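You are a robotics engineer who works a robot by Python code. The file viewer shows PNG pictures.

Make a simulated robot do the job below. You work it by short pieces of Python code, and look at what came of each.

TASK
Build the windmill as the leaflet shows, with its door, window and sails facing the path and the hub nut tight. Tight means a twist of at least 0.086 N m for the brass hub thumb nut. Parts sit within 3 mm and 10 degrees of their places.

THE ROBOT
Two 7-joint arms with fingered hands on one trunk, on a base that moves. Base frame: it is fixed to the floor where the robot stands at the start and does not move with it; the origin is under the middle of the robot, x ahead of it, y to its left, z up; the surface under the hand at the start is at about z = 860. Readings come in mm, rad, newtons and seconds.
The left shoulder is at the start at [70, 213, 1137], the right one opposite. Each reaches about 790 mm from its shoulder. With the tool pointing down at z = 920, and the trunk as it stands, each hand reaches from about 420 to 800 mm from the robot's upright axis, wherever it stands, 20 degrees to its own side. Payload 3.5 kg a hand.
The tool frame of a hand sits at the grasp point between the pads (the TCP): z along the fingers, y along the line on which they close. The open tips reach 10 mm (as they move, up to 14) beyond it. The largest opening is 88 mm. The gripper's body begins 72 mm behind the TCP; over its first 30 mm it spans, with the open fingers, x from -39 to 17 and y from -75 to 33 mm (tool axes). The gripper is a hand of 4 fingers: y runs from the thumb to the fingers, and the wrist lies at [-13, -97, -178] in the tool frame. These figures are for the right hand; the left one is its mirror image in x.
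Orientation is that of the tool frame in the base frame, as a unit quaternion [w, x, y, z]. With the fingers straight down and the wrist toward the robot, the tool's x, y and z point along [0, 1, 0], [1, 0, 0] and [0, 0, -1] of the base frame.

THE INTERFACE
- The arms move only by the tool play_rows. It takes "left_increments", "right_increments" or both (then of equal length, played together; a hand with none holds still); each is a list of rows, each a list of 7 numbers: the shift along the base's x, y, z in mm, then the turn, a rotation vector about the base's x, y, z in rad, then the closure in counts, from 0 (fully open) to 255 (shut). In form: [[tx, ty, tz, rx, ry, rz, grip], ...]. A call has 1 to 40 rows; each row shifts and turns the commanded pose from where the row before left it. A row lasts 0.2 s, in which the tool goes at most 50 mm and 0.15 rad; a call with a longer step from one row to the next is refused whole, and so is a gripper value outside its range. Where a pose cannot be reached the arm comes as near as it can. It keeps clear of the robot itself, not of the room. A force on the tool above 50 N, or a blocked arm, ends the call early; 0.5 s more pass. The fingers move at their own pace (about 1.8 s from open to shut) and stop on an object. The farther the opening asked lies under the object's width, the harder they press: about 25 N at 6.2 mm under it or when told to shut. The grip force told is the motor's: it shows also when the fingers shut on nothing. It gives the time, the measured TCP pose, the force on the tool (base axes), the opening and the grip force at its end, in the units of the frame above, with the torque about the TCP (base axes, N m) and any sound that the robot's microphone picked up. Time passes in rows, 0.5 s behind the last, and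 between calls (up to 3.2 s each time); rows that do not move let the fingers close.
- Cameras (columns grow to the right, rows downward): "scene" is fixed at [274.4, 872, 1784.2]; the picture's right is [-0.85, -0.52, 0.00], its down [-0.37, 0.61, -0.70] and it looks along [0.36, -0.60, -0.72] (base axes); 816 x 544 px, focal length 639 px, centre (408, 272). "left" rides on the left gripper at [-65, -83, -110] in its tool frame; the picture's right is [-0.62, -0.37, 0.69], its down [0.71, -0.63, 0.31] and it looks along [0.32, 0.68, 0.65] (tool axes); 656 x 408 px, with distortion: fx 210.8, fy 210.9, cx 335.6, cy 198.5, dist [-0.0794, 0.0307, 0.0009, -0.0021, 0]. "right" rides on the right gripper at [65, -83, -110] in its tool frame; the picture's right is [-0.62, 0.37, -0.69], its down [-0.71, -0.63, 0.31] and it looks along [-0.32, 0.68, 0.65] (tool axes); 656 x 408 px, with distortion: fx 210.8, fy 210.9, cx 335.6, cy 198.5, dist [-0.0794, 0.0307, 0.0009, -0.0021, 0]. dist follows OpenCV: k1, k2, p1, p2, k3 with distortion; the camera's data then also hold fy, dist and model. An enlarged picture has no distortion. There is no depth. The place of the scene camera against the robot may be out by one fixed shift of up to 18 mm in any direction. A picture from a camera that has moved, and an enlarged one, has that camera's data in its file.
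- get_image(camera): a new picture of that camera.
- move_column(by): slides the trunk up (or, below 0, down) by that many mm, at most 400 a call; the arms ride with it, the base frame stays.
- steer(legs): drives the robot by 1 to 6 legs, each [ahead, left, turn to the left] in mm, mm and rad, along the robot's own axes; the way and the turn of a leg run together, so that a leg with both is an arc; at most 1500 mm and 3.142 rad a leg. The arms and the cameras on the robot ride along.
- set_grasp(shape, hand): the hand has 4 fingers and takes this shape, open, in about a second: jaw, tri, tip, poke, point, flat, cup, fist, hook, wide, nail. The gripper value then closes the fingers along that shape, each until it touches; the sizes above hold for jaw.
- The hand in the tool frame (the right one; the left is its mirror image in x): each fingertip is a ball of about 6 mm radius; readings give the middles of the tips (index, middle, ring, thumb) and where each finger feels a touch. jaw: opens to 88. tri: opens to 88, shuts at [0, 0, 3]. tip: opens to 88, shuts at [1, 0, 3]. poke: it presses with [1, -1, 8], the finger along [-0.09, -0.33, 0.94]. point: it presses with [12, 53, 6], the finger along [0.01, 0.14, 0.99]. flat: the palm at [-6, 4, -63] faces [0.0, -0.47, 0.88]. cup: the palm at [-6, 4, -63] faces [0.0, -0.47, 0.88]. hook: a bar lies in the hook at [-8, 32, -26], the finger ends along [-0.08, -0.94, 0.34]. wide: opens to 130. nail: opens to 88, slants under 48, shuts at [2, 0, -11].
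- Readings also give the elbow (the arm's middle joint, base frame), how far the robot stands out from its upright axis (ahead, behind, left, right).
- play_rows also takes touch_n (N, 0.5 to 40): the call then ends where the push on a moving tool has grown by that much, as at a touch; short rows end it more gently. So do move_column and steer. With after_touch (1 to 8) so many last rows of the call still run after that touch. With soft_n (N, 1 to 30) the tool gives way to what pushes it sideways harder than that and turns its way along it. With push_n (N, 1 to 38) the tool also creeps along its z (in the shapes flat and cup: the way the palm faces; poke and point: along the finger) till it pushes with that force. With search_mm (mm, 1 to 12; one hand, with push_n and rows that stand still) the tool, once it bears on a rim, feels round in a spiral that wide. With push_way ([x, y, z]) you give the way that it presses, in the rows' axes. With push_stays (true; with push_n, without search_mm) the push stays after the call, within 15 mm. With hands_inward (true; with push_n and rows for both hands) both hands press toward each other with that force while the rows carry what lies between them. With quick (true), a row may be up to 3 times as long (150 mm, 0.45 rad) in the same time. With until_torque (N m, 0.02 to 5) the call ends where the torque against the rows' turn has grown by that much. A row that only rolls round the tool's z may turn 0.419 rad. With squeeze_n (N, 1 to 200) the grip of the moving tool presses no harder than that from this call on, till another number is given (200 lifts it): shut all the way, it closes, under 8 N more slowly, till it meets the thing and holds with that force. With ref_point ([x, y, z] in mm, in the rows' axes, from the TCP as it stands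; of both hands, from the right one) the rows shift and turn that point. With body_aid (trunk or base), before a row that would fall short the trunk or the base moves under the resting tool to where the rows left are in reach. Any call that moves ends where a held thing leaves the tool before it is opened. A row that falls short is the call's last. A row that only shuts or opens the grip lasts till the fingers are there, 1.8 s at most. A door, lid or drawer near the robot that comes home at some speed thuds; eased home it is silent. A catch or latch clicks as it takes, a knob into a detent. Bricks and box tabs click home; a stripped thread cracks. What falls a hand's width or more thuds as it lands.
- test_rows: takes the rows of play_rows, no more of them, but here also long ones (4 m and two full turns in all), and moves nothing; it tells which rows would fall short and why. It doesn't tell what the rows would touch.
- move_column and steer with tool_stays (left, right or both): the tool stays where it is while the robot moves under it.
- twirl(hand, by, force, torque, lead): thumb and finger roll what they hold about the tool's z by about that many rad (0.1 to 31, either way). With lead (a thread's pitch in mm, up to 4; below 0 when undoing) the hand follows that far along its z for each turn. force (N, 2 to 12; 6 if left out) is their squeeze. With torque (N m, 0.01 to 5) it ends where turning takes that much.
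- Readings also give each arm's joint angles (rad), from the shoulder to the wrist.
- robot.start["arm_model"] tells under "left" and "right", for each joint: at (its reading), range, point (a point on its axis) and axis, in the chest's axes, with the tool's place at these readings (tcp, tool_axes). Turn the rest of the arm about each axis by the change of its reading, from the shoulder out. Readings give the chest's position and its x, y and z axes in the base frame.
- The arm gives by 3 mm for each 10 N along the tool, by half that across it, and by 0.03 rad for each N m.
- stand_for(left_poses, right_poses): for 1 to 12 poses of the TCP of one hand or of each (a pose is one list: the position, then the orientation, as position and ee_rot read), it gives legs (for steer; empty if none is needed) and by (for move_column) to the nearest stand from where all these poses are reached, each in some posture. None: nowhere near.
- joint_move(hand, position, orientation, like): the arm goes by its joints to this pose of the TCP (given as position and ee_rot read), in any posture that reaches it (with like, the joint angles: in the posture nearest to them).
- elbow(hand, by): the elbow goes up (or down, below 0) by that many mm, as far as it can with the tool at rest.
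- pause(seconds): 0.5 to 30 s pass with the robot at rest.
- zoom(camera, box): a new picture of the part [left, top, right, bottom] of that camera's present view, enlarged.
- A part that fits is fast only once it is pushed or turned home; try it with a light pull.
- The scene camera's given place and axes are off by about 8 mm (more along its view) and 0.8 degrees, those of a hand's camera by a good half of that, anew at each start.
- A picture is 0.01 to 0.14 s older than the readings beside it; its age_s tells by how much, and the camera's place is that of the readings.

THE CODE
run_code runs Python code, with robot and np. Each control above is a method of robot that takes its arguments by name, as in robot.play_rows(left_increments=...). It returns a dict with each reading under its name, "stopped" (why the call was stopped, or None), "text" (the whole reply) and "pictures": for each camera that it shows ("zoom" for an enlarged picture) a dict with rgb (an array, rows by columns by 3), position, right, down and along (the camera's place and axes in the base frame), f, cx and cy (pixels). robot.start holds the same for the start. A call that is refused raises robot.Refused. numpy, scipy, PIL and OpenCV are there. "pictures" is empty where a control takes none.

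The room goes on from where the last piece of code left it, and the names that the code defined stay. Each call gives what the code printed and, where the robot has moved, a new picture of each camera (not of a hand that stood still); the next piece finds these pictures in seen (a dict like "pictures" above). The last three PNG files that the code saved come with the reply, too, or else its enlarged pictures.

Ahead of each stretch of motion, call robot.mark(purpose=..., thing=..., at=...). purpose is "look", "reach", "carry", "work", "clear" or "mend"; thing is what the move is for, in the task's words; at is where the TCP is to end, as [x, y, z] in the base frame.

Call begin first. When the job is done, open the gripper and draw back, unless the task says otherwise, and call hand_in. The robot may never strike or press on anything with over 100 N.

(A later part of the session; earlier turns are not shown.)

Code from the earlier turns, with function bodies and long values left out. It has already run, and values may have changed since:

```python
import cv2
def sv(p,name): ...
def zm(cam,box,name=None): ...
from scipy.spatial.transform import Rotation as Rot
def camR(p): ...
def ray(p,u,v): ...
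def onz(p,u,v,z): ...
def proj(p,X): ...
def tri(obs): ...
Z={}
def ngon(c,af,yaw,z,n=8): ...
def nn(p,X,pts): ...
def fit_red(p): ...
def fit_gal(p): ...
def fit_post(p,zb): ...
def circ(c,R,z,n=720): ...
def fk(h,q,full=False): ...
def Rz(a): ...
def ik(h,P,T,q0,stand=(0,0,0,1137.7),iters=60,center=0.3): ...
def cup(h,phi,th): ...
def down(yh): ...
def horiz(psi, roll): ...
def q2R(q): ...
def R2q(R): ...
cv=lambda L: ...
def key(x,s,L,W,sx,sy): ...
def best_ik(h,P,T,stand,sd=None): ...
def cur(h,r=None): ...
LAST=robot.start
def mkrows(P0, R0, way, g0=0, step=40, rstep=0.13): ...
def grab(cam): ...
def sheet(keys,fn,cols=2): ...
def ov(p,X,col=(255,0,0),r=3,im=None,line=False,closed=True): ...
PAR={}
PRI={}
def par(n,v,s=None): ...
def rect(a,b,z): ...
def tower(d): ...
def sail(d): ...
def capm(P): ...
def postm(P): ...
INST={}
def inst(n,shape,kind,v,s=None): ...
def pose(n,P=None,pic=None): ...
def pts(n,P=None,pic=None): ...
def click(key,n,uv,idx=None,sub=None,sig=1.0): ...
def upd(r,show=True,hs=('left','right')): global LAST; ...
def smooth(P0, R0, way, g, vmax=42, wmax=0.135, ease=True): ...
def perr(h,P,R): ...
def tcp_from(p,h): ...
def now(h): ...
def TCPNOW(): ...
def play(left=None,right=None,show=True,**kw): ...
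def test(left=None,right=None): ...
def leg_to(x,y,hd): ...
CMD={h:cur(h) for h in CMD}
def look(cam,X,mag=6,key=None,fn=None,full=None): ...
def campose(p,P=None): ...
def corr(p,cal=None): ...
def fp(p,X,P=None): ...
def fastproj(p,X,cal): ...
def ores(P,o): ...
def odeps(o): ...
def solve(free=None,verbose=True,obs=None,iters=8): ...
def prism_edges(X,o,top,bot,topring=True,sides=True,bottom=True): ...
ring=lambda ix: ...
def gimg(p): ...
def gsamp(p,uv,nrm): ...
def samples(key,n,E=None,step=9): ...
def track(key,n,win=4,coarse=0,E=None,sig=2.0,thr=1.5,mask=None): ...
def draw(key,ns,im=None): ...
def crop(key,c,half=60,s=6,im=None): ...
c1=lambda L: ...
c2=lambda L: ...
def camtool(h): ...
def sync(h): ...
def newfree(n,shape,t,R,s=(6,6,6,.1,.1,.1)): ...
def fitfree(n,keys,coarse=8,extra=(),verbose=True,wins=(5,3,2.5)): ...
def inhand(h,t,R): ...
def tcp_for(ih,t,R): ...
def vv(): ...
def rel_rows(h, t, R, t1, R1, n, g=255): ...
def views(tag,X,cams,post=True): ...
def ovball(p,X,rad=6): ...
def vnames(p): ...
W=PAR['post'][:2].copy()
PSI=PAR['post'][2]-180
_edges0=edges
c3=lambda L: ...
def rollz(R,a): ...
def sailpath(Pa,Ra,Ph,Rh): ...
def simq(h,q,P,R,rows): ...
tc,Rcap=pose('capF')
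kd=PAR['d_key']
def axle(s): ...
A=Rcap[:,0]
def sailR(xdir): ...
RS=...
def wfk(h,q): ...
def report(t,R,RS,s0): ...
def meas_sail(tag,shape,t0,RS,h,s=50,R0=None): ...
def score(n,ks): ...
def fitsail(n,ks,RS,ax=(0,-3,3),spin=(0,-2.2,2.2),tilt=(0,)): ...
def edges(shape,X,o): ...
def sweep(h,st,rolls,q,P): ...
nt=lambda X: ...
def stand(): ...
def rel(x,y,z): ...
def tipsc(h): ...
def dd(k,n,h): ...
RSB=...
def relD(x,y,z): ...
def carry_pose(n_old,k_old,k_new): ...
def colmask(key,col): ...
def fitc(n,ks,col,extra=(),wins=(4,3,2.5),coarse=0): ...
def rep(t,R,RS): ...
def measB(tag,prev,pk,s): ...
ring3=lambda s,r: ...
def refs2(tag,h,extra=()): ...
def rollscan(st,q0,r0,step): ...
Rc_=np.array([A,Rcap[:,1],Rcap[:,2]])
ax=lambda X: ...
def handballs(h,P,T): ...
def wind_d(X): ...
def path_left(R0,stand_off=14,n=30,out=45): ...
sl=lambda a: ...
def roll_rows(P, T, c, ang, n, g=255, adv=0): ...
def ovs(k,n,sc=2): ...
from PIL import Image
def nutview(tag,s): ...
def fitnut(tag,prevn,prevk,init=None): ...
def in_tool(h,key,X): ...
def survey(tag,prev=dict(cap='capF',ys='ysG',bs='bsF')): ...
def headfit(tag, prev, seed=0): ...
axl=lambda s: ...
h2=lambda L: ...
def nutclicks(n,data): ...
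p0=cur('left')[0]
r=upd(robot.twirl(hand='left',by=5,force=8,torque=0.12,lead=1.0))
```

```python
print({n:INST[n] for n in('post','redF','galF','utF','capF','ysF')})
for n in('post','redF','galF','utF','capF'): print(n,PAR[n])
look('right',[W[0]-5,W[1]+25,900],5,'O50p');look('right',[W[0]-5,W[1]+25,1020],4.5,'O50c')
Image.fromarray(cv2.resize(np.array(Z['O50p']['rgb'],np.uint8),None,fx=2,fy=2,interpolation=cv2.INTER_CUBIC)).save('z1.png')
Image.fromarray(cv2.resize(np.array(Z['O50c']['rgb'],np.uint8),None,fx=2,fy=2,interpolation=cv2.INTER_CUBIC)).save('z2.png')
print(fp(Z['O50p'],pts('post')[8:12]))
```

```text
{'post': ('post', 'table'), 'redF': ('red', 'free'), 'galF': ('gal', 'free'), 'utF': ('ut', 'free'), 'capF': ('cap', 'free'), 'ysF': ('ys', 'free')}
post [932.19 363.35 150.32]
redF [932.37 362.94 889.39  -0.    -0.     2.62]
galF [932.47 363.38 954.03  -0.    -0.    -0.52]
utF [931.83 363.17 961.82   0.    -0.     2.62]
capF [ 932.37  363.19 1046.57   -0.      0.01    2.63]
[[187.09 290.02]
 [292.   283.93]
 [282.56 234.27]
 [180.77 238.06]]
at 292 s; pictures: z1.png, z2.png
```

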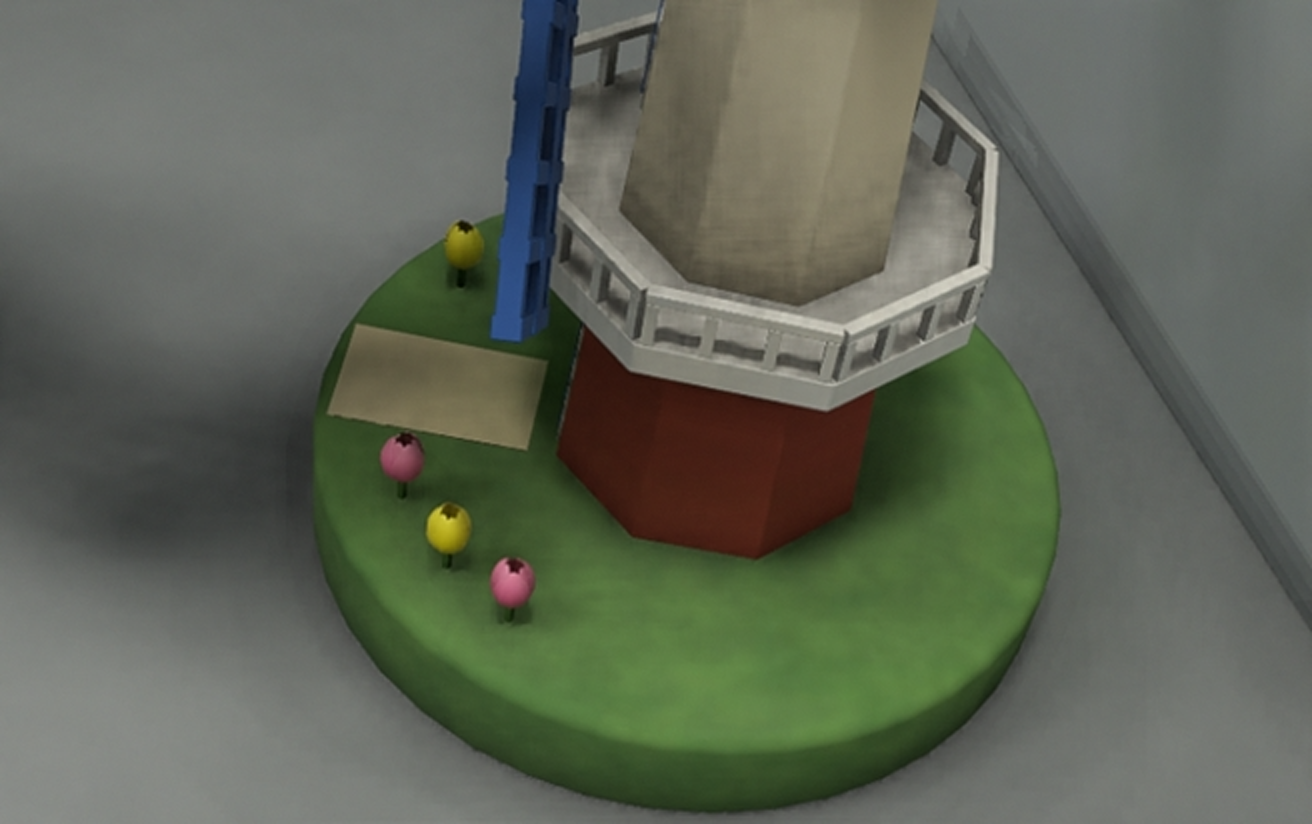

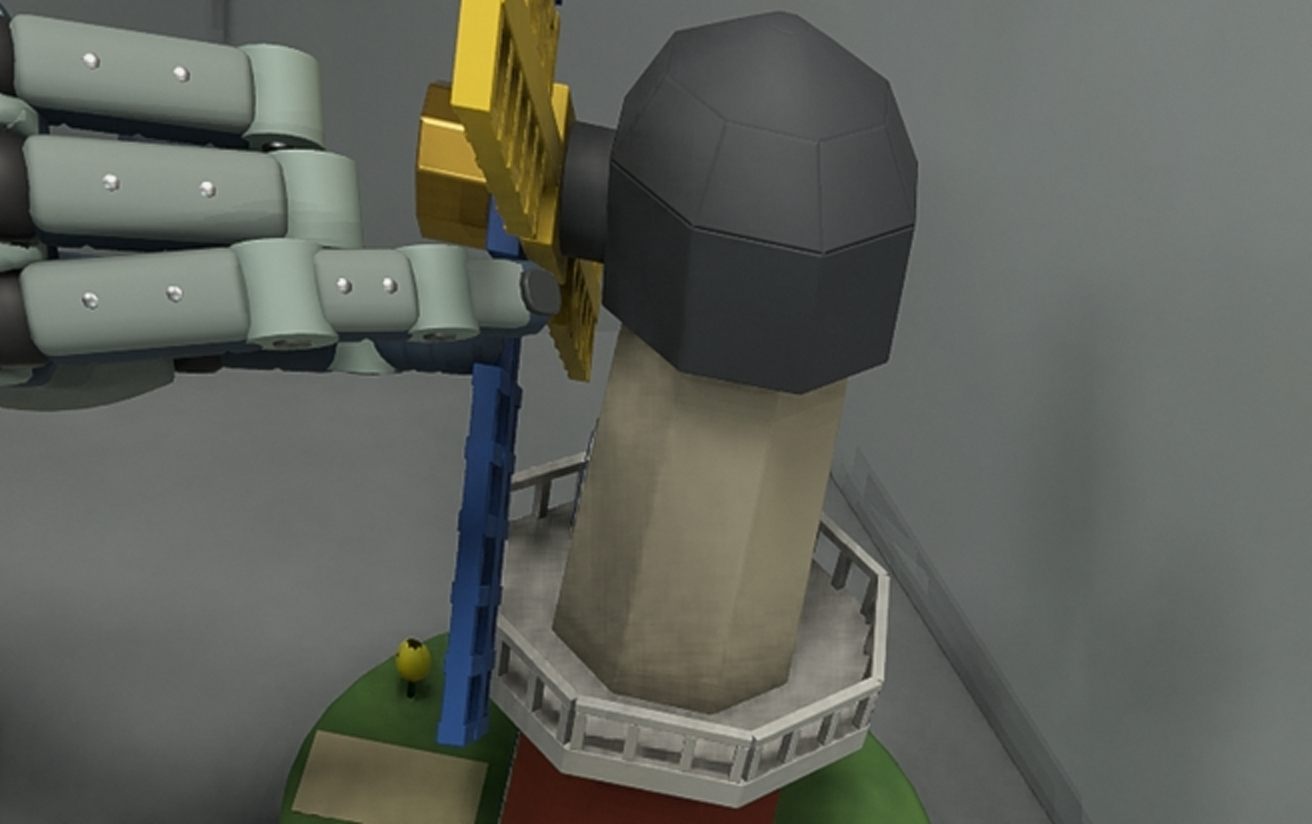

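```python
def pin_cam(key,refkey):
    # set this view's offset so that the camera stands where it stood in refkey
    z=Z[key];campose(z);n=vnames(z)[1];o_t=campose(Z[refkey])[0]
    from scipy.optimize import least_squares
    base=PAR[vnames(Z[refkey])[1]].copy()
    def f(v):
        P=dict(PAR);P[n]=np.r_[v,base[3:]];return campose(z,P)[0]-o_t
    PAR[n]=np.r_[least_squares(f,np.zeros(3)).x,base[3:]];PRI[n]=(PAR[n].copy(),np.array([1,1,1,.002,.002,.002]));return PAR[n]
print(pin_cam('O50p','O44p'))
t,R=pose('post');newfree('post50','post',t+[0,25,0],Rz(-15)@R,s=(30,30,.3,.002,.002,.5))
click('O50p','post50',h2([(329,414),(528,449),(546,361),(356,324)]),idx=[8,9,10,11]);solve(free=['post50'])
tb,Rb=pose('post50');Mb=Rb@R.T;print(tb-t,np.degrees(Rot.from_matrix(Mb).as_rotvec()))
mv=lambda n:(tb+Mb@(pose(n)[0]-t),Mb@pose(n)[1])
for n,sh in(('redF','red'),('galF','gal'),('utF','ut'),('capF','cap'),('ysG','ys'),('bsF','bs')): newfree(sh+'50',sh,*mv(n),s=(4,4,4,.1,.1,.1))
look('scene',[tb[0],tb[1],1030],4,'S50s');look('scene',[tb[0],tb[1],1065],9,'S50c')
sheet([draw('O50p',['post50','red50','gal50','ut50']),draw('O50c',['cap50','ut50','ys50','bs50']),draw('S50s',['cap50','ut50','ys50','bs50','gal50']),draw('H50s',['ut50','ys50','bs50','gal50'])],'z1.png')
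```

```text
[-2.76 -4.36  3.13 -0.   -0.   -0.  ]
{'O50p:post50': 0.7}
post50 [938.73 388.93 860.88  -0.     0.     2.34] +- [0.55 0.56 0.3  0.   0.   0.01]
[ 6.54 25.58 -0.05] [ -0.01   0.   -16.33]
at 292 s; pictures: z1.png
```

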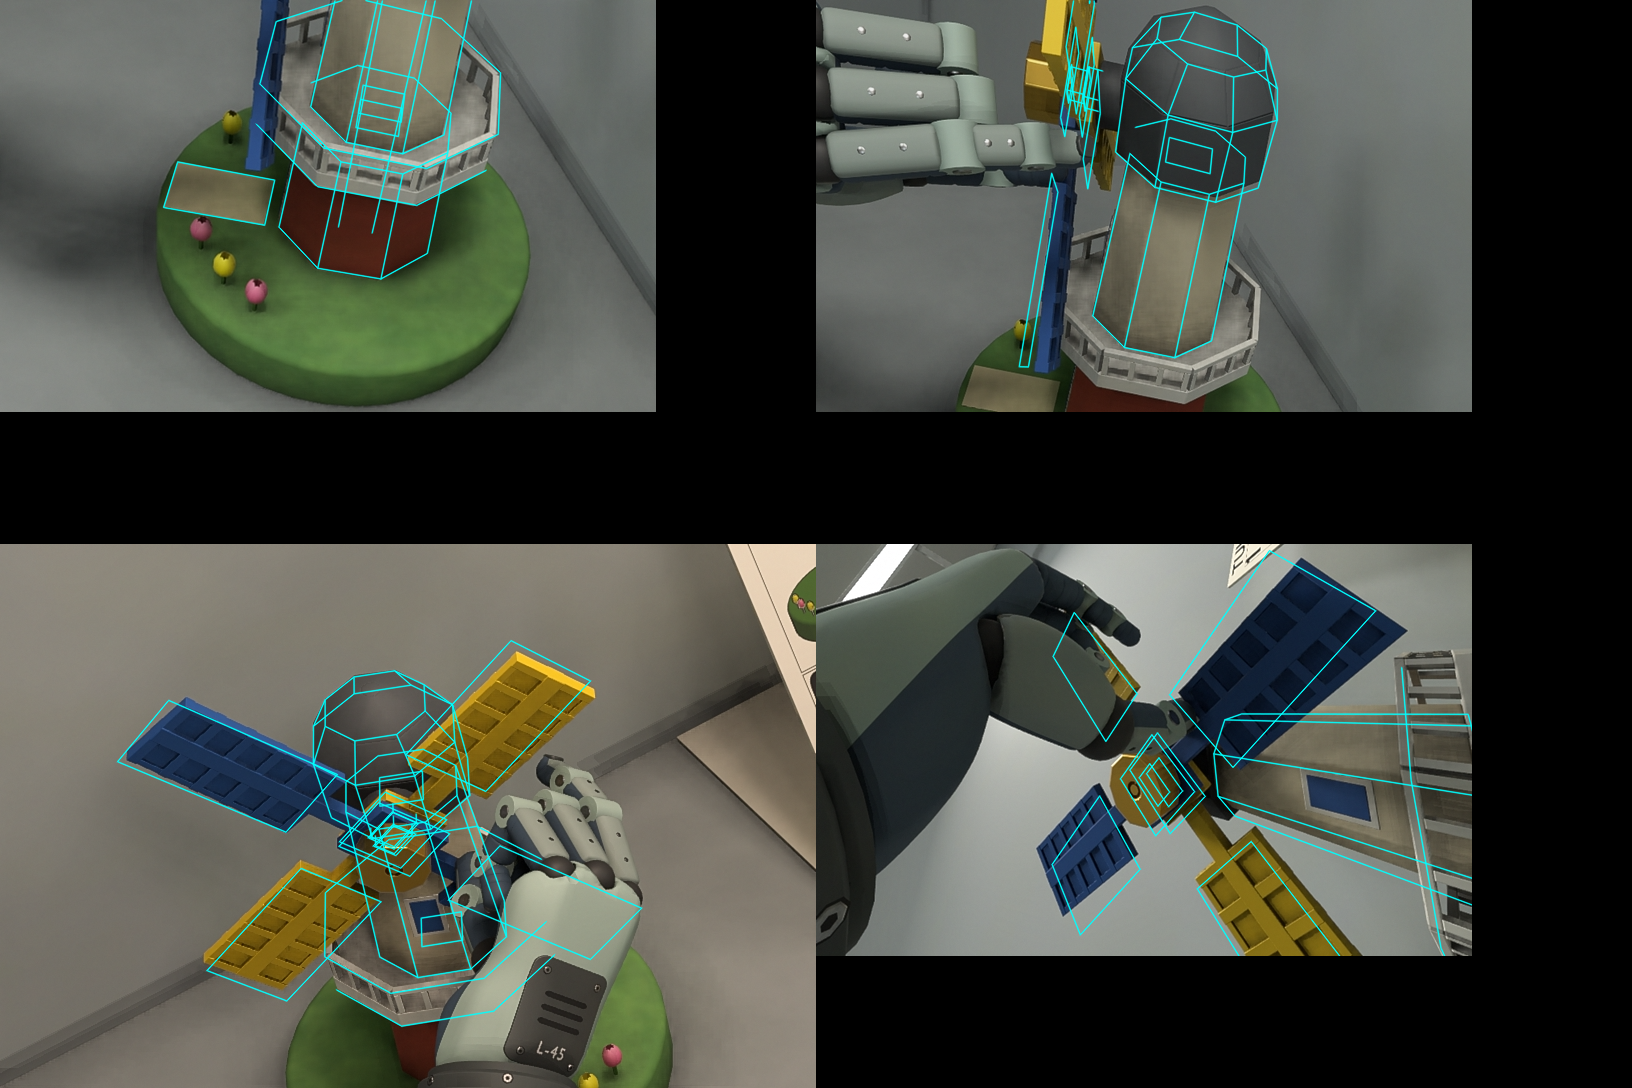

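```python
W_old,PSI_old,A_old,Rc_old,axle_old,RS_old,RSB_old,Rcap_old=np.array(W).copy(),PSI,A.copy(),Rc_.copy(),axle,RS.copy(),RSB.copy(),Rcap.copy()
t_post0=pose('post')[0];ax0_old=axle_old(0).copy()
def set_frame(n):
    global W,PSI,A,Rc_,axle,RS,RSB,Rcap,Mb,tb
    tb,Rb=pose(n);Mb=Rb@pose('post')[1].T;yaw=np.degrees(Rot.from_matrix(Mb).as_rotvec()[2])
    W=tb[:2].copy();PSI=PSI_old+yaw;A=Mb@A_old;Rcap=Mb@Rcap_old;Rc_=Rc_old@Mb.T;RS=Mb@RS_old;RSB=Mb@RSB_old
    a0=tb+Mb@(ax0_old-t_post0);Acur=A.copy();axle=lambda s:a0+Acur*s
# keep the old axle as fixed numbers
axle_old=(lambda a0,a:(lambda s:a0+a*s))(ax0_old,A_old)
set_frame('post50');print(W,PSI,A,axle(60))
nod=Rot.from_rotvec(Rc_[1]*np.radians(3.5)).as_matrix();print(nod@A)
sync('left');P0,T0=CMD['left'];st=stand();qL=np.array(LAST['left_joint angles'])
for ro in(-110,-90,-70,-50,-30,-10):
    q,e,m,Wp=ik('left',axle(60)-[0,0,2.3],nod@horiz(PSI,ro),qL,st);print(ro,q,round(e,1),round(m,2))
tips=P0+np.array(LAST['left_fingertips'])@T0.T;print(ax(tips).round(1))
```

```text
[938.73 388.93] -46.008845027313725 [-0.7   0.72 -0.  ] [ 897.41  431.23 1063.7 ]
[-0.7   0.71 -0.06]
-110 [ 0.79  0.66  2.19  1.48  0.06 -0.54  2.84] 0.0 0.16
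-90 [ 0.98  0.75  1.98  1.55  0.11 -0.42  2.67] 0.0 0.33
-70 [ 1.19  0.8   1.79  1.63  0.19 -0.25  2.5 ] 0.0 0.5
-50 [ 1.36  0.81  1.65  1.71  0.3  -0.05  2.34] 0.0 0.66
-30 [1.49 0.77 1.55 1.78 0.43 0.18 2.19] 0.0 0.73
-10 [1.57 0.7  1.49 1.83 0.56 0.43 2.06] 0.0 0.68
[[ 40.4  64.7  14.7]
 [ 89.2  48.8   0.3]
 [ 98.4  40.4  10. ]
 [ 51.7  27.1 -20.4]]
at 292 s; pictures: none, as the robot has not moved
```

```python
ax0_old=pose('capF')[0]+Rcap_old@np.array([0,0,kd[0]]);axle_old=(lambda a0,a:(lambda s:a0+a*s))(ax0_old,A_old)
set_frame('post50');print(axle_old(60.3),axle(60.3))
Tg=nod@horiz(PSI,-90);An=-Tg[:,2]
Pg=axle(60.3)-[0,0,2.4]      # nut front face, cap nodding
Ps=Pg+An*24+Tg@[0,2,0]
f=np.array([-2.8,0,3.1]);f/=np.linalg.norm(f)
rows=[[*map(float,f*1.5+A_old*.5),0,0,0,135],[*map(float,f*1.5+A_old*2),0,0,0,135],[*map(float,A_old*7),0,0,0,135]]
P1=P0+np.sum([r[:3] for r in rows],0)
slp=lambda a:Rot.from_rotvec(a*Rot.from_matrix(Tg@T0.T).as_rotvec()).as_matrix()@T0
rows+=smooth(P1,T0,[(P1+A_old*16+[0,4,0],slp(.05)),(Ps+An*10+Rc_[1]*10,slp(.6)),(Ps,Tg)],135,vmax=14,wmax=.11)
S=simq('left',qL,P0,T0,rows);tp=np.array(LAST['left_fingertips'])
for s in S: print(ax(s[0]).round(0),ax(s[0]+tp@s[1].T)[:,0].round(0),round(s[4],2))
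test(left=rows)
```

```text
[ 879.84  392.86 1062.39] [ 896.79  431.98 1062.34]
[50. 46. -0.] [41. 90. 99. 52.] 0.1
[52. 47.  1.] [ 43.  92. 102.  55.] 0.1
[59. 49.  1.] [ 50.  99. 108.  62.] 0.1
[68. 52.  1.] [ 59. 108. 117.  70.] 0.1
[78. 50.  1.] [ 70. 118. 128.  81.] 0.1
[86. 40. -0.] [ 78. 126. 134.  87.] 0.11
[92. 27. -2.] [ 85. 132. 140.  93.] 0.12
[95. 16. -4.] [ 89. 135. 143.  95.] 0.14
[93. 11. -4.] [ 88. 134. 141.  93.] 0.17
[90.  7. -4.] [ 85. 130. 138.  89.] 0.22
[86.  4. -4.] [ 82. 126. 134.  84.] 0.27
[84.  2. -4.] [ 81. 124. 132.  82.] 0.3
left 12 every row is in reach
at 292 s; pictures: scene
```

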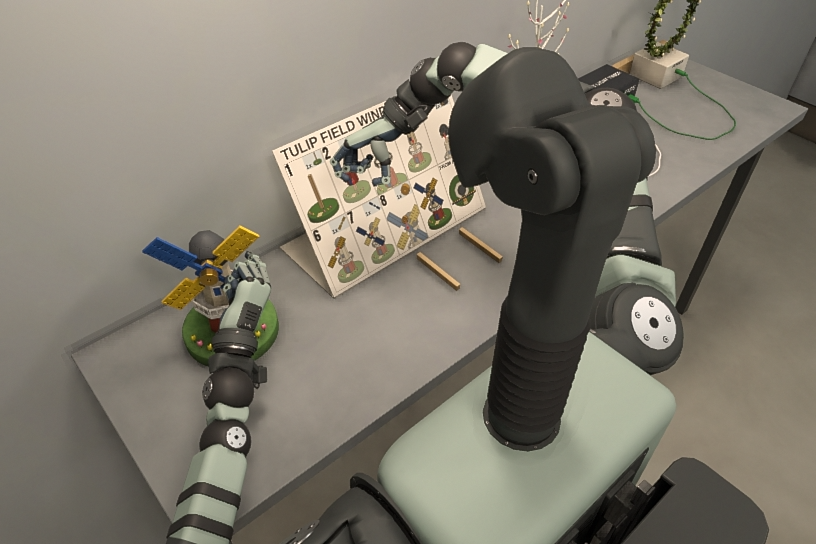

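```python
for w in rows: w[6]=152
robot.mark(purpose='mend',thing='brass hub thumb nut',at=list(map(float,Ps)))
r=play(left=rows)
```

```text
t 294.8 stopped: None
left [ 880.5  449.7 1056.2] F [0.8, 0.1, 0.6] T [-0.01, -0.01, -0.04] w 34.0 g 0.2 q [ 0.86  0.83  2.09  1.7   0.14 -0.37  2.64]
  err left [-1.79 -1.88  2.27] [ 0.13 -0.22 -0.47]
at 295 s; pictures: scene, left
```

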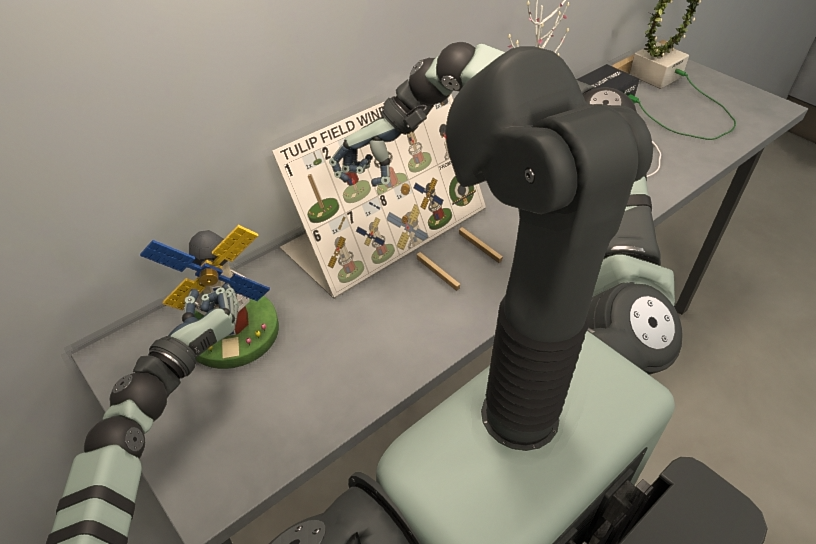

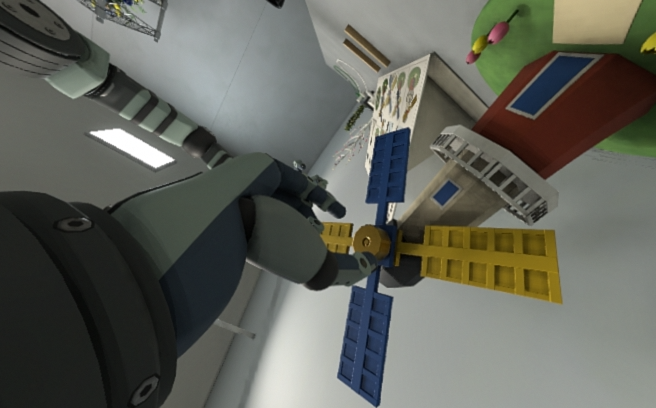

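```python
def survey2(tag,prev):
    K=lambda s:s%tag
    look('right',[*W,900],5,K('O%sp'));look('right',[*W,1020],4,K('O%sc'));look('scene',[*W,905],6,K('S%sp'));look('scene',[*W,1040],4,K('S%ss'));look('scene',axle(10),9,K('S%sc'))
    look('left',axle(42),1.5,K('H%ss'));look('left',[*W,950],1.8,K('H%st'));look('left',np.r_[W+A[:2]*45,890],2.5,K('H%sp'))
    pin_cam(K('O%sp'),'O44p');campose(Z[K('H%ss')]);PRI[vnames(Z[K('H%ss')])[1]]=(np.zeros(6),np.array([2.5,2.5,2.5,.005,.005,.005]))
    N={}
    for sh in('post','red','gal','ut','cap','ys','bs'):
        N[sh]=sh+tag;newfree(N[sh],sh,*prev[sh],s=(4,4,.3,.002,.002,.1) if sh=='post' else (3,3,3,.06,.06,.06))
    def trk(k,n,w,c,**kw):
        try: track(k,n,w,coarse=c,**kw)
        except Exception as e: pass
    for i,(c,w) in enumerate(((12,5),(6,4),(3,4),(0,3),(0,2.5))):
        for k in('O%sp','S%sp','H%sp'): trk(K(k),N['post'],w,c,E=ring([8,9,10,11]))
        if i==0: solve(free=[N['post']]+vv(),verbose=False);continue
        for k in('O%sp','S%sp','H%st'): trk(K(k),N['red'],w,c);trk(K(k),N['gal'],w,c)
        for k in('O%sc','S%ss','H%st'): trk(K(k),N['ut'],w,c)
        for k in('O%sc','S%sc'): trk(K(k),N['cap'],w,c,E=_edges0('cap',pts(N['cap']),campose(Z[K(k)])[0]))
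        for k in('H%ss','S%ss'): trk(K(k),N['bs'],w+1,c*1.5,mask=colmask(K(k),'b'));trk(K(k),N['ys'],w+1,c*1.5,mask=colmask(K(k),'y'))
        solve(free=list(N.values())+vv(),verbose=False)
    solve(free=list(N.values())+vv(),verbose=vv());set_frame(N['post'])
    print('base shift',tb-t_post0,'yaw',PSI-PSI_old)
    for sh,ref in(('red','redF'),('gal','galF'),('ut','utF'),('cap','capF'),('ys','ysG'),('bs','bsF')):
        t,R=pose(N[sh]);t1,R1=tb+Mb@(pose(ref)[0]-t_post0),Mb@pose(ref)[1]
        print(sh,'shift',Rc_@(t-t1),'rot',Rc_@np.degrees(Rot.from_matrix(R@R1.T).as_rotvec()))
    sheet([draw(K('O%sp'),[N[s] for s in('post','red','gal')]),draw(K('O%sc'),[N[s] for s in('cap','ut','ys','bs')]),draw(K('S%ss'),[N[s] for s in('cap','ys','bs')]),draw(K('S%sp'),[N[s] for s in('post','red')]),draw(K('H%ss'),[N[s] for s in('ys','bs')]),draw(K('H%st'),[N[s] for s in('post','red','ut')])],'z2.png');return N
piv=axle(22)-[0,0,15]
prev={sh:pose(sh+'50') for sh in('post','red','gal','ut','cap','ys','bs')}
for sh in('cap','ys','bs'): prev[sh]=(piv+nod@(prev[sh][0]-piv),nod@prev[sh][1])
N51=survey2('51',prev)
nutview('51',52)
```

```text
{'O51p:post51': 0.2, 'S51p:post51': 0.3, 'H51p:post51': 0.3, 'O51p:red51': 0.6, 'O51p:gal51': 0.5, 'S51p:red51': 0.6, 'S51p:gal51': 0.9, 'H51t:red51': 0.6, 'H51t:gal51': 1.0, 'O51c:ut51': 0.7, 'S51s:ut51': 1.2, 'H51t:ut51': 0.6, 'O51c:cap51': 0.7, 'S51c:cap51': 0.8, 'H51s:bs51': 1.0, 'H51s:ys51': 1.1, 'S51s:bs51': 0.6, 'S51s:ys51': 1.3}
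v_right65 [-1.52 -3.3   0.39 -0.   -0.   -0.  ] +- [0.56 0.58 0.54 0.   0.   0.  ]
v_left65 [-1.55  0.45 -2.1  -0.    0.    0.  ] +- [0.54 0.53 0.31 0.   0.   0.  ]
base shift [ 5.91 25.14 -0.07] yaw -16.713671484133087
red shift [-0.05  0.07 -0.62] rot [ 0.08 -0.62 -0.54]
gal shift [-0.06 -0.05 -0.12] rot [ 0.09 -0.03 -0.1 ]
ut shift [ 0.48 -0.88 -0.49] rot [-0.63 -0.4  -1.5 ]
cap shift [-0.54 -0.52  1.77] rot [ 0.03  3.98 -0.72]
ys shift [ 1.46 -1.07 -0.29] rot [ 0.69  2.18 -2.34]
bs shift [-0.3  -1.45 -2.74] rot [-0.54  5.05 -0.8 ]
at 295 s; pictures: z2.png, z1.png
```

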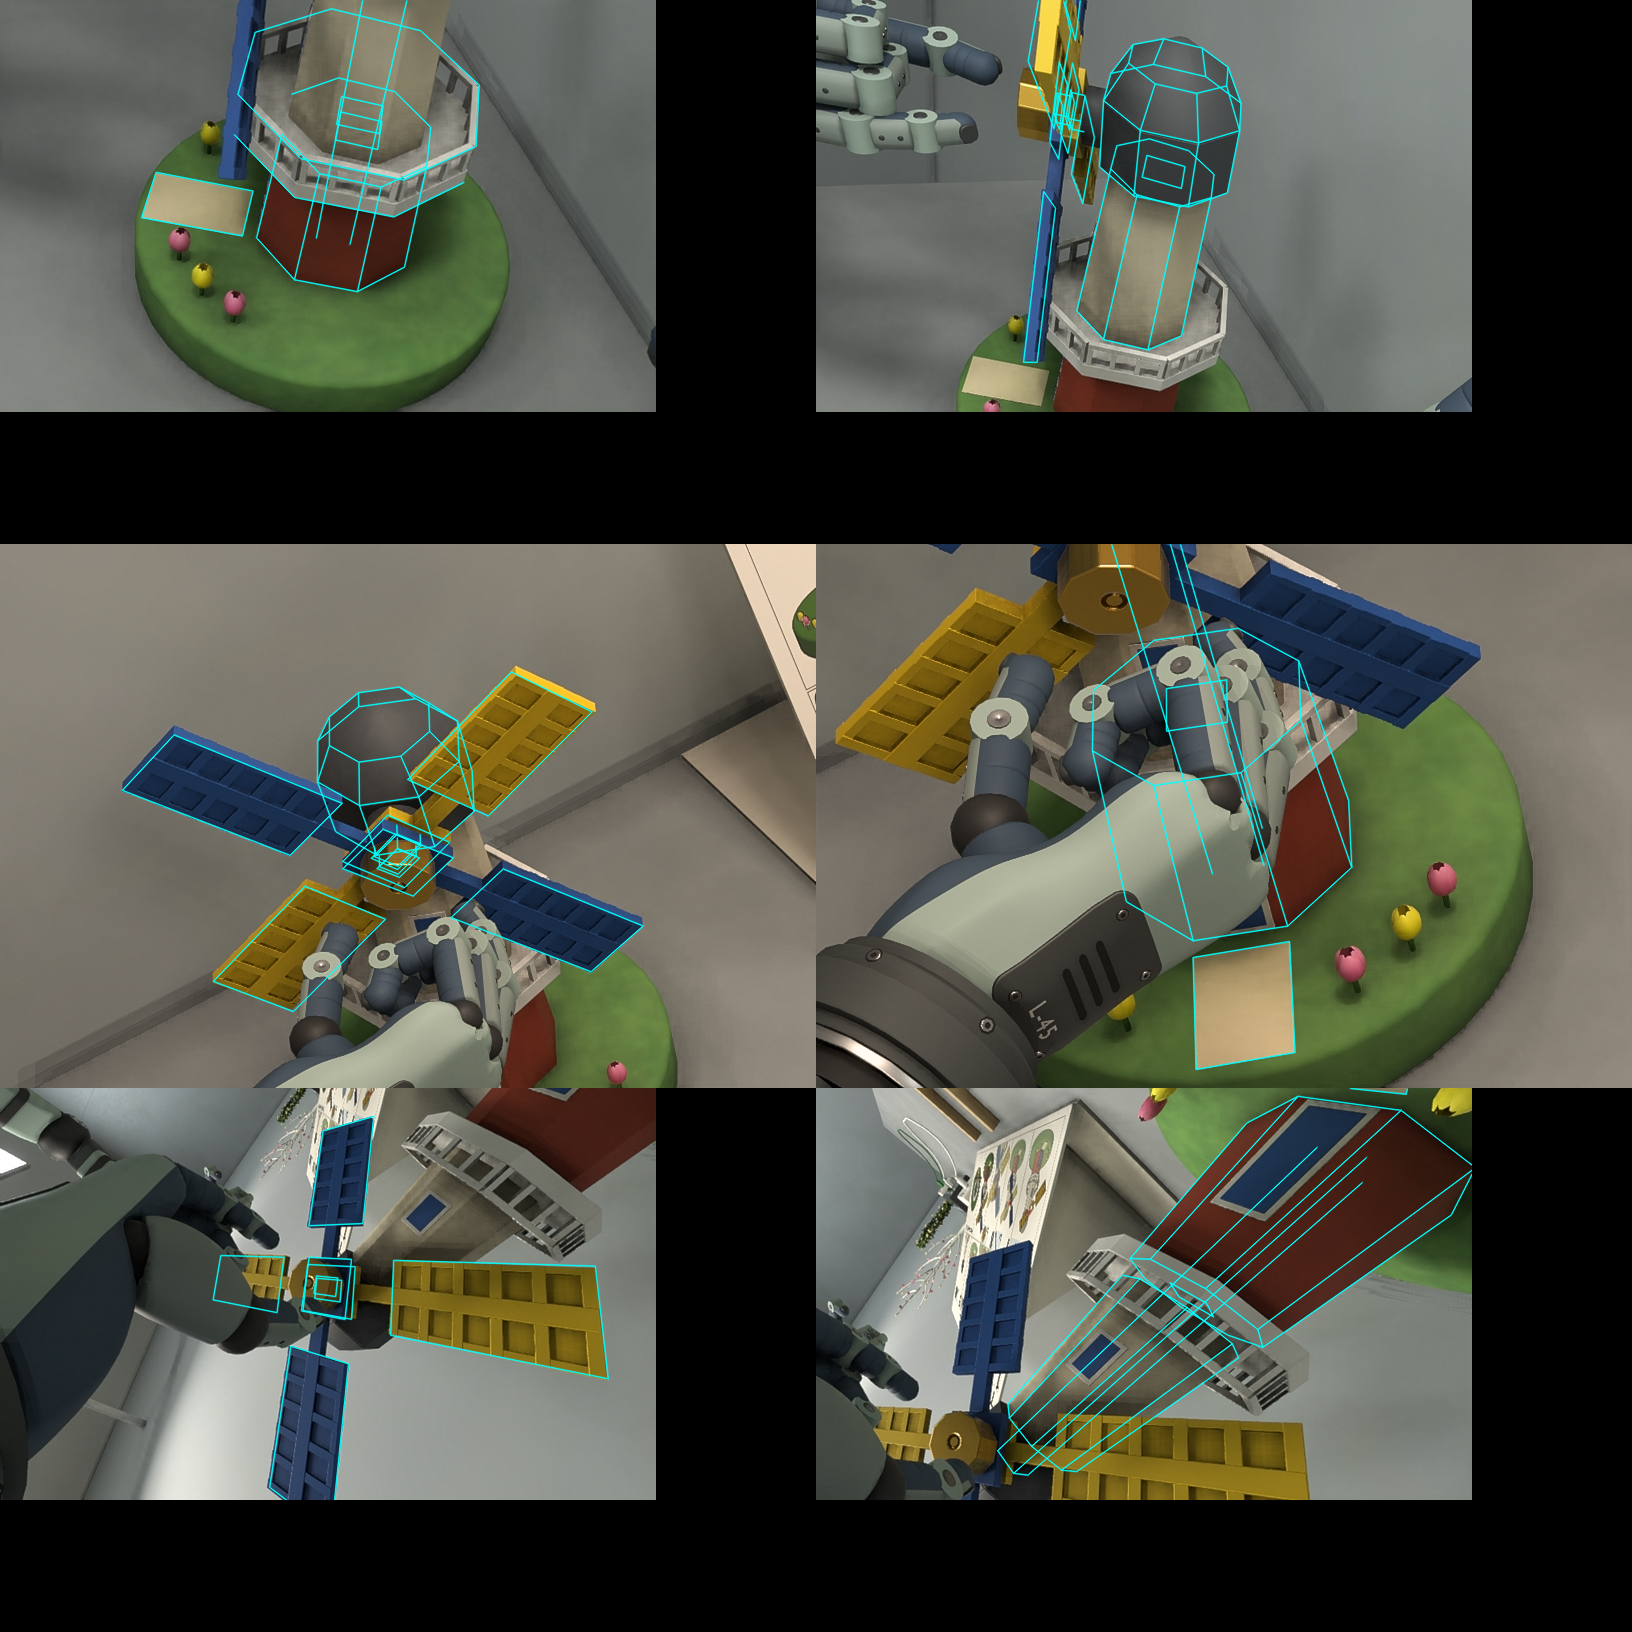

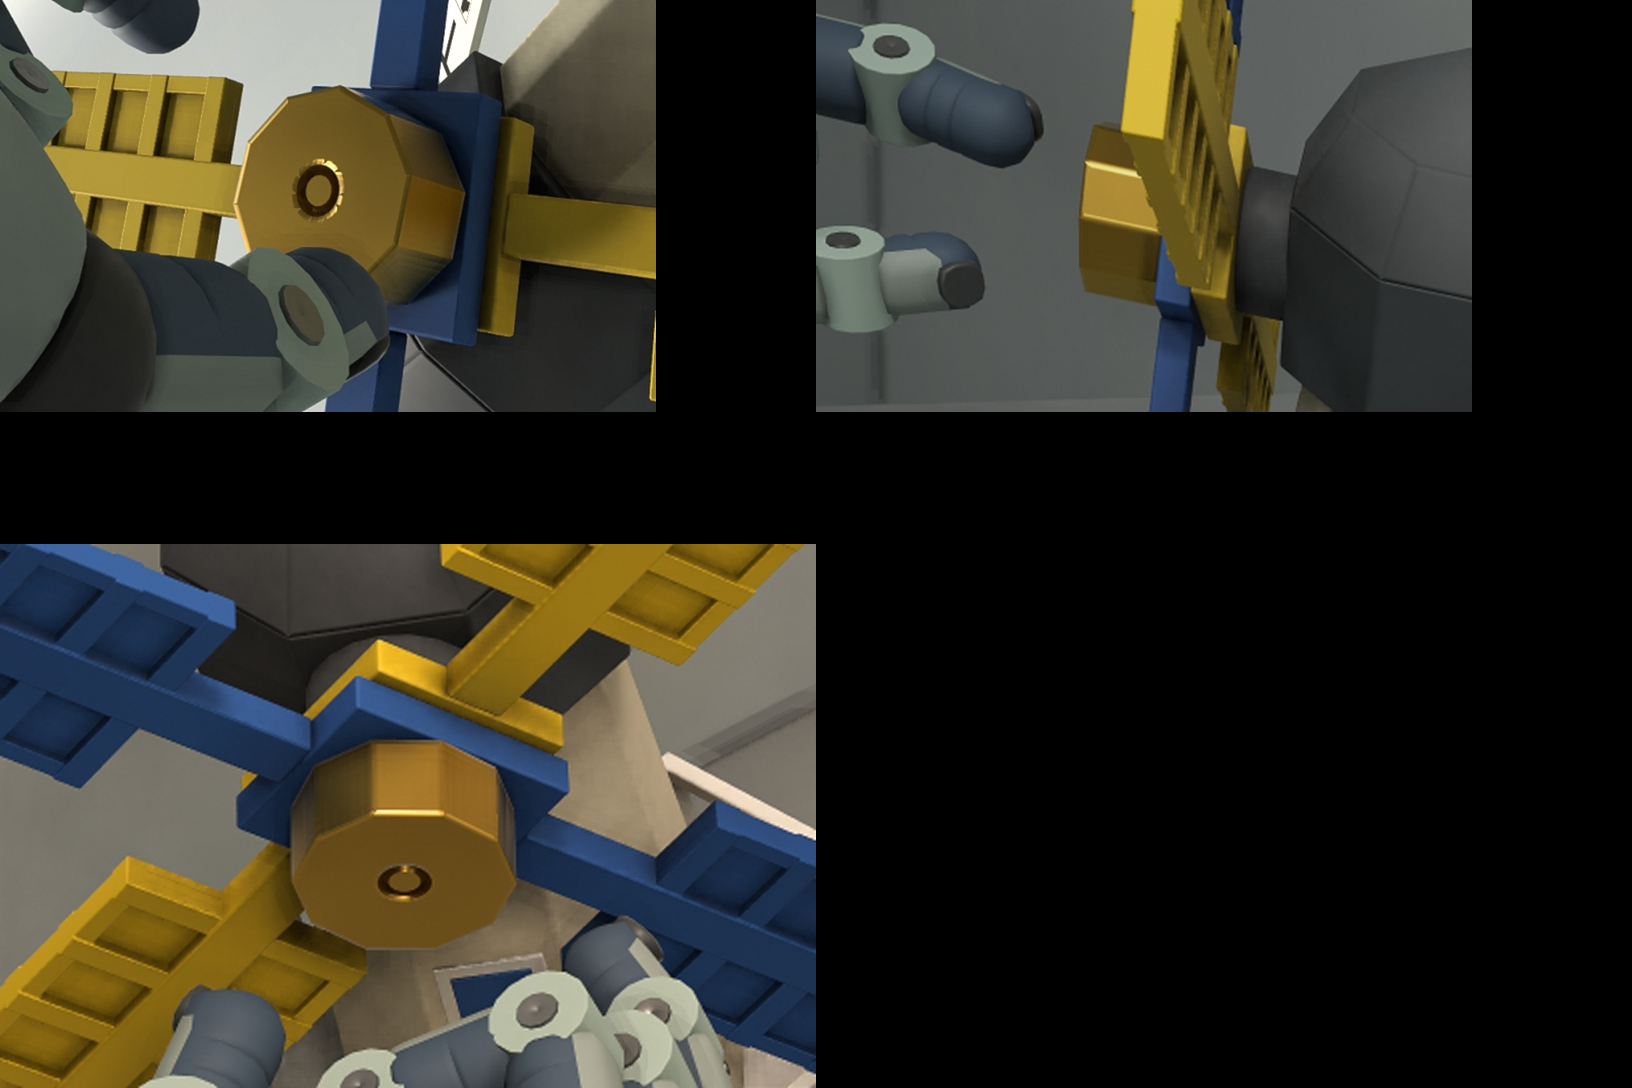

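```python
Sf=np.array([(374,815),(439,815),(492,839),(515,879),(495,922),(442,948),(371,948),(317,921),(294,879),(320,839)],float)-[0,544];Sb=np.array([(373,741),(438,741),(492,767),(316,767)],float)-[0,544]
Hf=np.array([(293,99),(339,87),(385,117),(408,176),(398,240),(249,143),(235,203)],float);Hb=np.array([(447,136),(465,193),(453,253)],float)
Of=np.array([(269,160),(262,216),(264,267)],float)
Rn=nod@np.array([Rcap[:,1],Rcap[:,2],A]).T;c0=axle(47.5)-[0,.0,2]
bs=[]
for a in range(0,36,2):
    newfree('nut51','nut',c0,Rn@Rz(a),s=(3,3,3,.05,.05,.5));q=fp(Z['S51n'],pts('nut51'))[:10];q=q-q.mean(0)+Sf.mean(0)
    bs.append((np.linalg.norm(q[None]-Sf[:,None],axis=2).min(1).mean(),a))
a=min(bs)[1];newfree('nut51','nut',c0,Rn@Rz(a),s=(3,3,3,.05,.05,.5))
nutclicks('nut51',{'H51n':(Hf,Hb),'S51n':(Sf,Sb),'O51n':(Of,np.zeros((0,2)))})
solve(free=['nut51']+vv(),verbose=vv())
X=pts('nut51')[[30,31]];Rnut=pose('nut51')[1];print(ax(X),Rc_@Rnut[:,2],'in tool',in_tool('left','H51n',X))
print('flats at',[(round(np.degrees(np.arctan2(*(ax((pts('nut51')[i]+pts('nut51')[(i+1)%10])/2)-ax(X[0]))[[2,1]])))) for i in range(10)])
print(LAST['left_fingertips'],LAST.get("left joints allow a turn about the tool's z of"))
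sheet([draw(k,['nut51']) for k in('H51n','O51n','S51n')],'z1.png')
```

```text
H51n [9, 8, 7, 6, 5, 0, 1, 17, 16, 15]
S51n [2, 1, 0, 9, 8, 7, 6, 5, 4, 3, 12, 11, 10, 13]
O51n [1, 0, 9]
{'O51p:post51': 0.2, 'H51p:post51': 0.3, 'O51p:red51': 0.6, 'O51p:gal51': 0.5, 'H51t:red51': 0.6, 'H51t:gal51': 1.2, 'O51c:ut51': 0.7, 'H51t:ut51': 0.8, 'O51c:cap51': 0.7, 'H51s:bs51': 1.1, 'H51s:ys51': 1.1, 'H51n:nut51': 3.0, 'S51n:nut51': 2.9, 'O51n:nut51': 1.0}
v_right65 [-1.51 -3.26  0.47 -0.   -0.   -0.  ] +- [0.49 0.51 0.36 0.   0.   0.  ]
v_left65 [-1.51 -0.   -2.22 -0.    0.    0.  ] +- [0.23 0.28 0.19 0.   0.   0.  ]
[[60.85 -0.99 -2.93]
 [48.24 -1.06 -2.05]] [ 1.    0.01 -0.07] in tool [[ 1.27 -0.39 24.62]
 [ 1.38 -0.3  37.26]]
flats at [40, 76, 112, 148, -176, -140, -104, -68, -32, 4]
[[0.1, 23.8, 4.1], [6.7, -2.5, -38.9], [21.5, -5.8, -47.6], [0.0, -24.0, 2.2]] [3.84, -0.698]
at 295 s; pictures: z1.png
```

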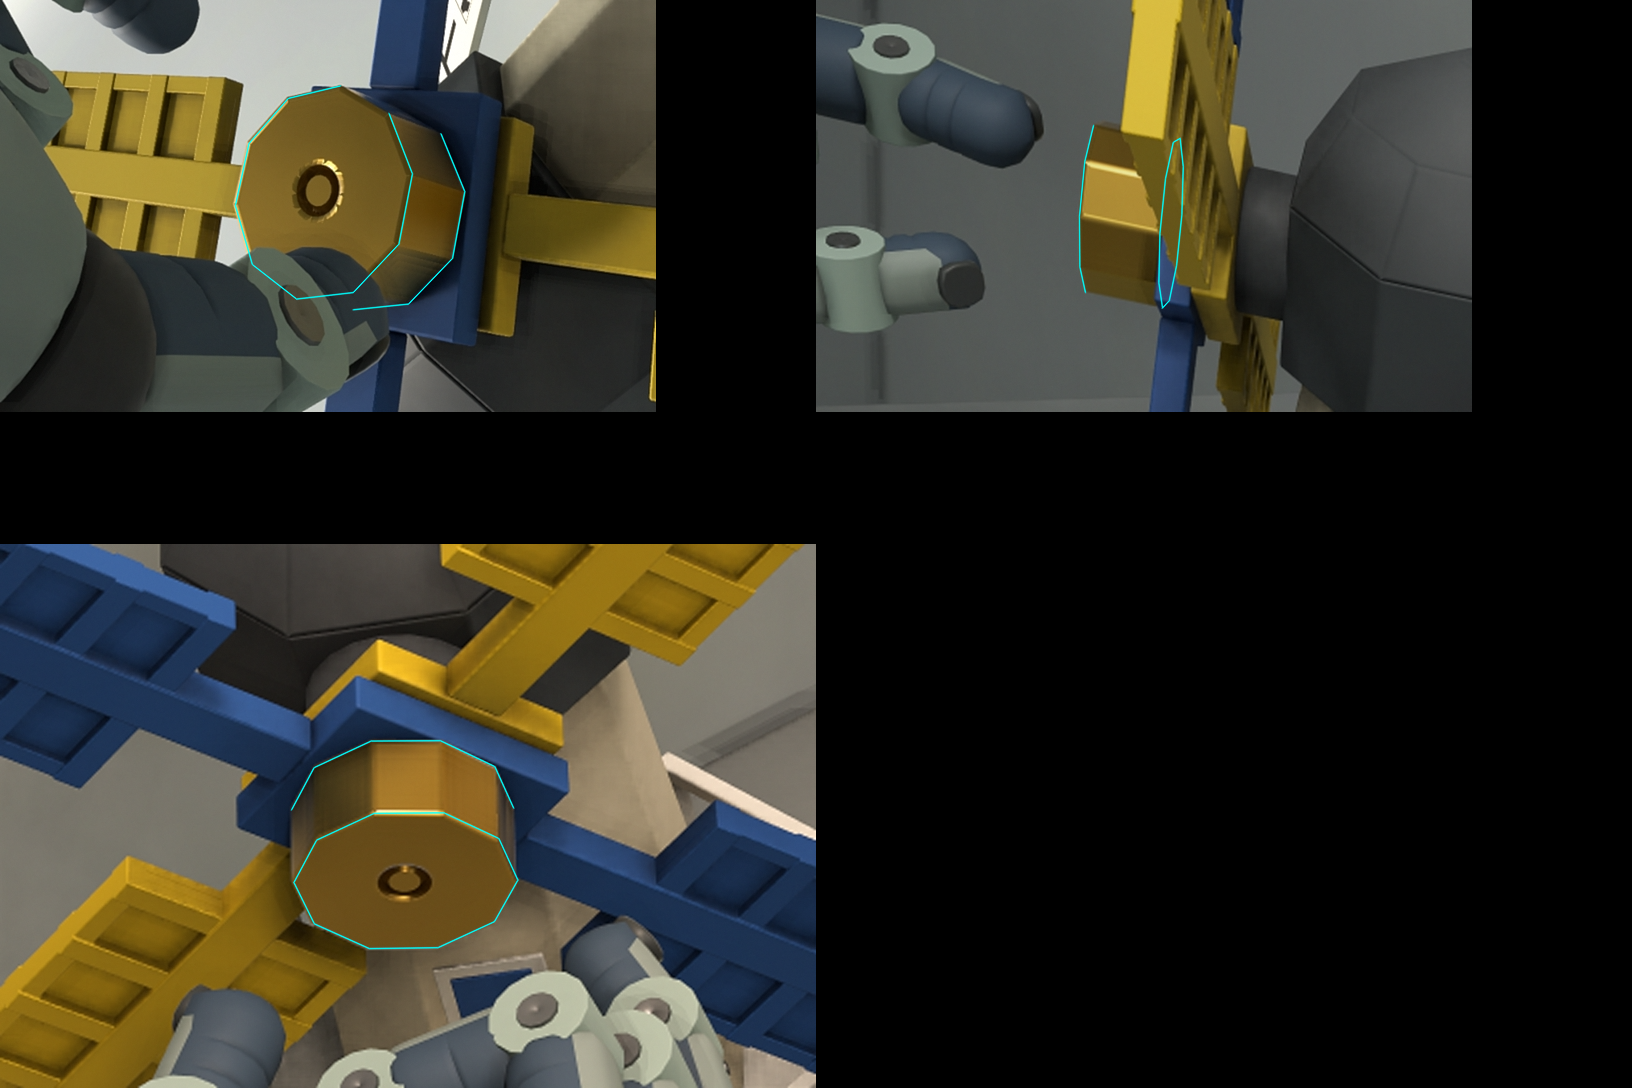

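```python
P0,T0=CMD['left'];Pc,Tc=cur('left')
d=Tc@np.array([1.27,-0.4,24.62+0.3]);rv=Tc[:,2]*np.radians(-4)
rows=[[*map(float,d*f),*map(float,rv*f),152] for f in(.25,.3,.25,.13,.07)]
robot.mark(purpose='reach',thing='brass hub thumb nut',at=list(map(float,P0+d)))
r=play(left=rows,touch_n=2.5)
nutview('52',52)
```

```text
t 296.3 stopped: None
left [ 898.6  431.4 1058.5] F [-0.4, 0.0, 0.3] T [0.01, -0.01, 0.01] w 34.0 g 0.1 q [ 0.89  0.74  2.09  1.58  0.14 -0.41  2.67]
  err left [-2.22 -0.98  2.73] [-0.05 -0.09 -0.6 ]
at 296 s; pictures: scene, left, z1.png
```

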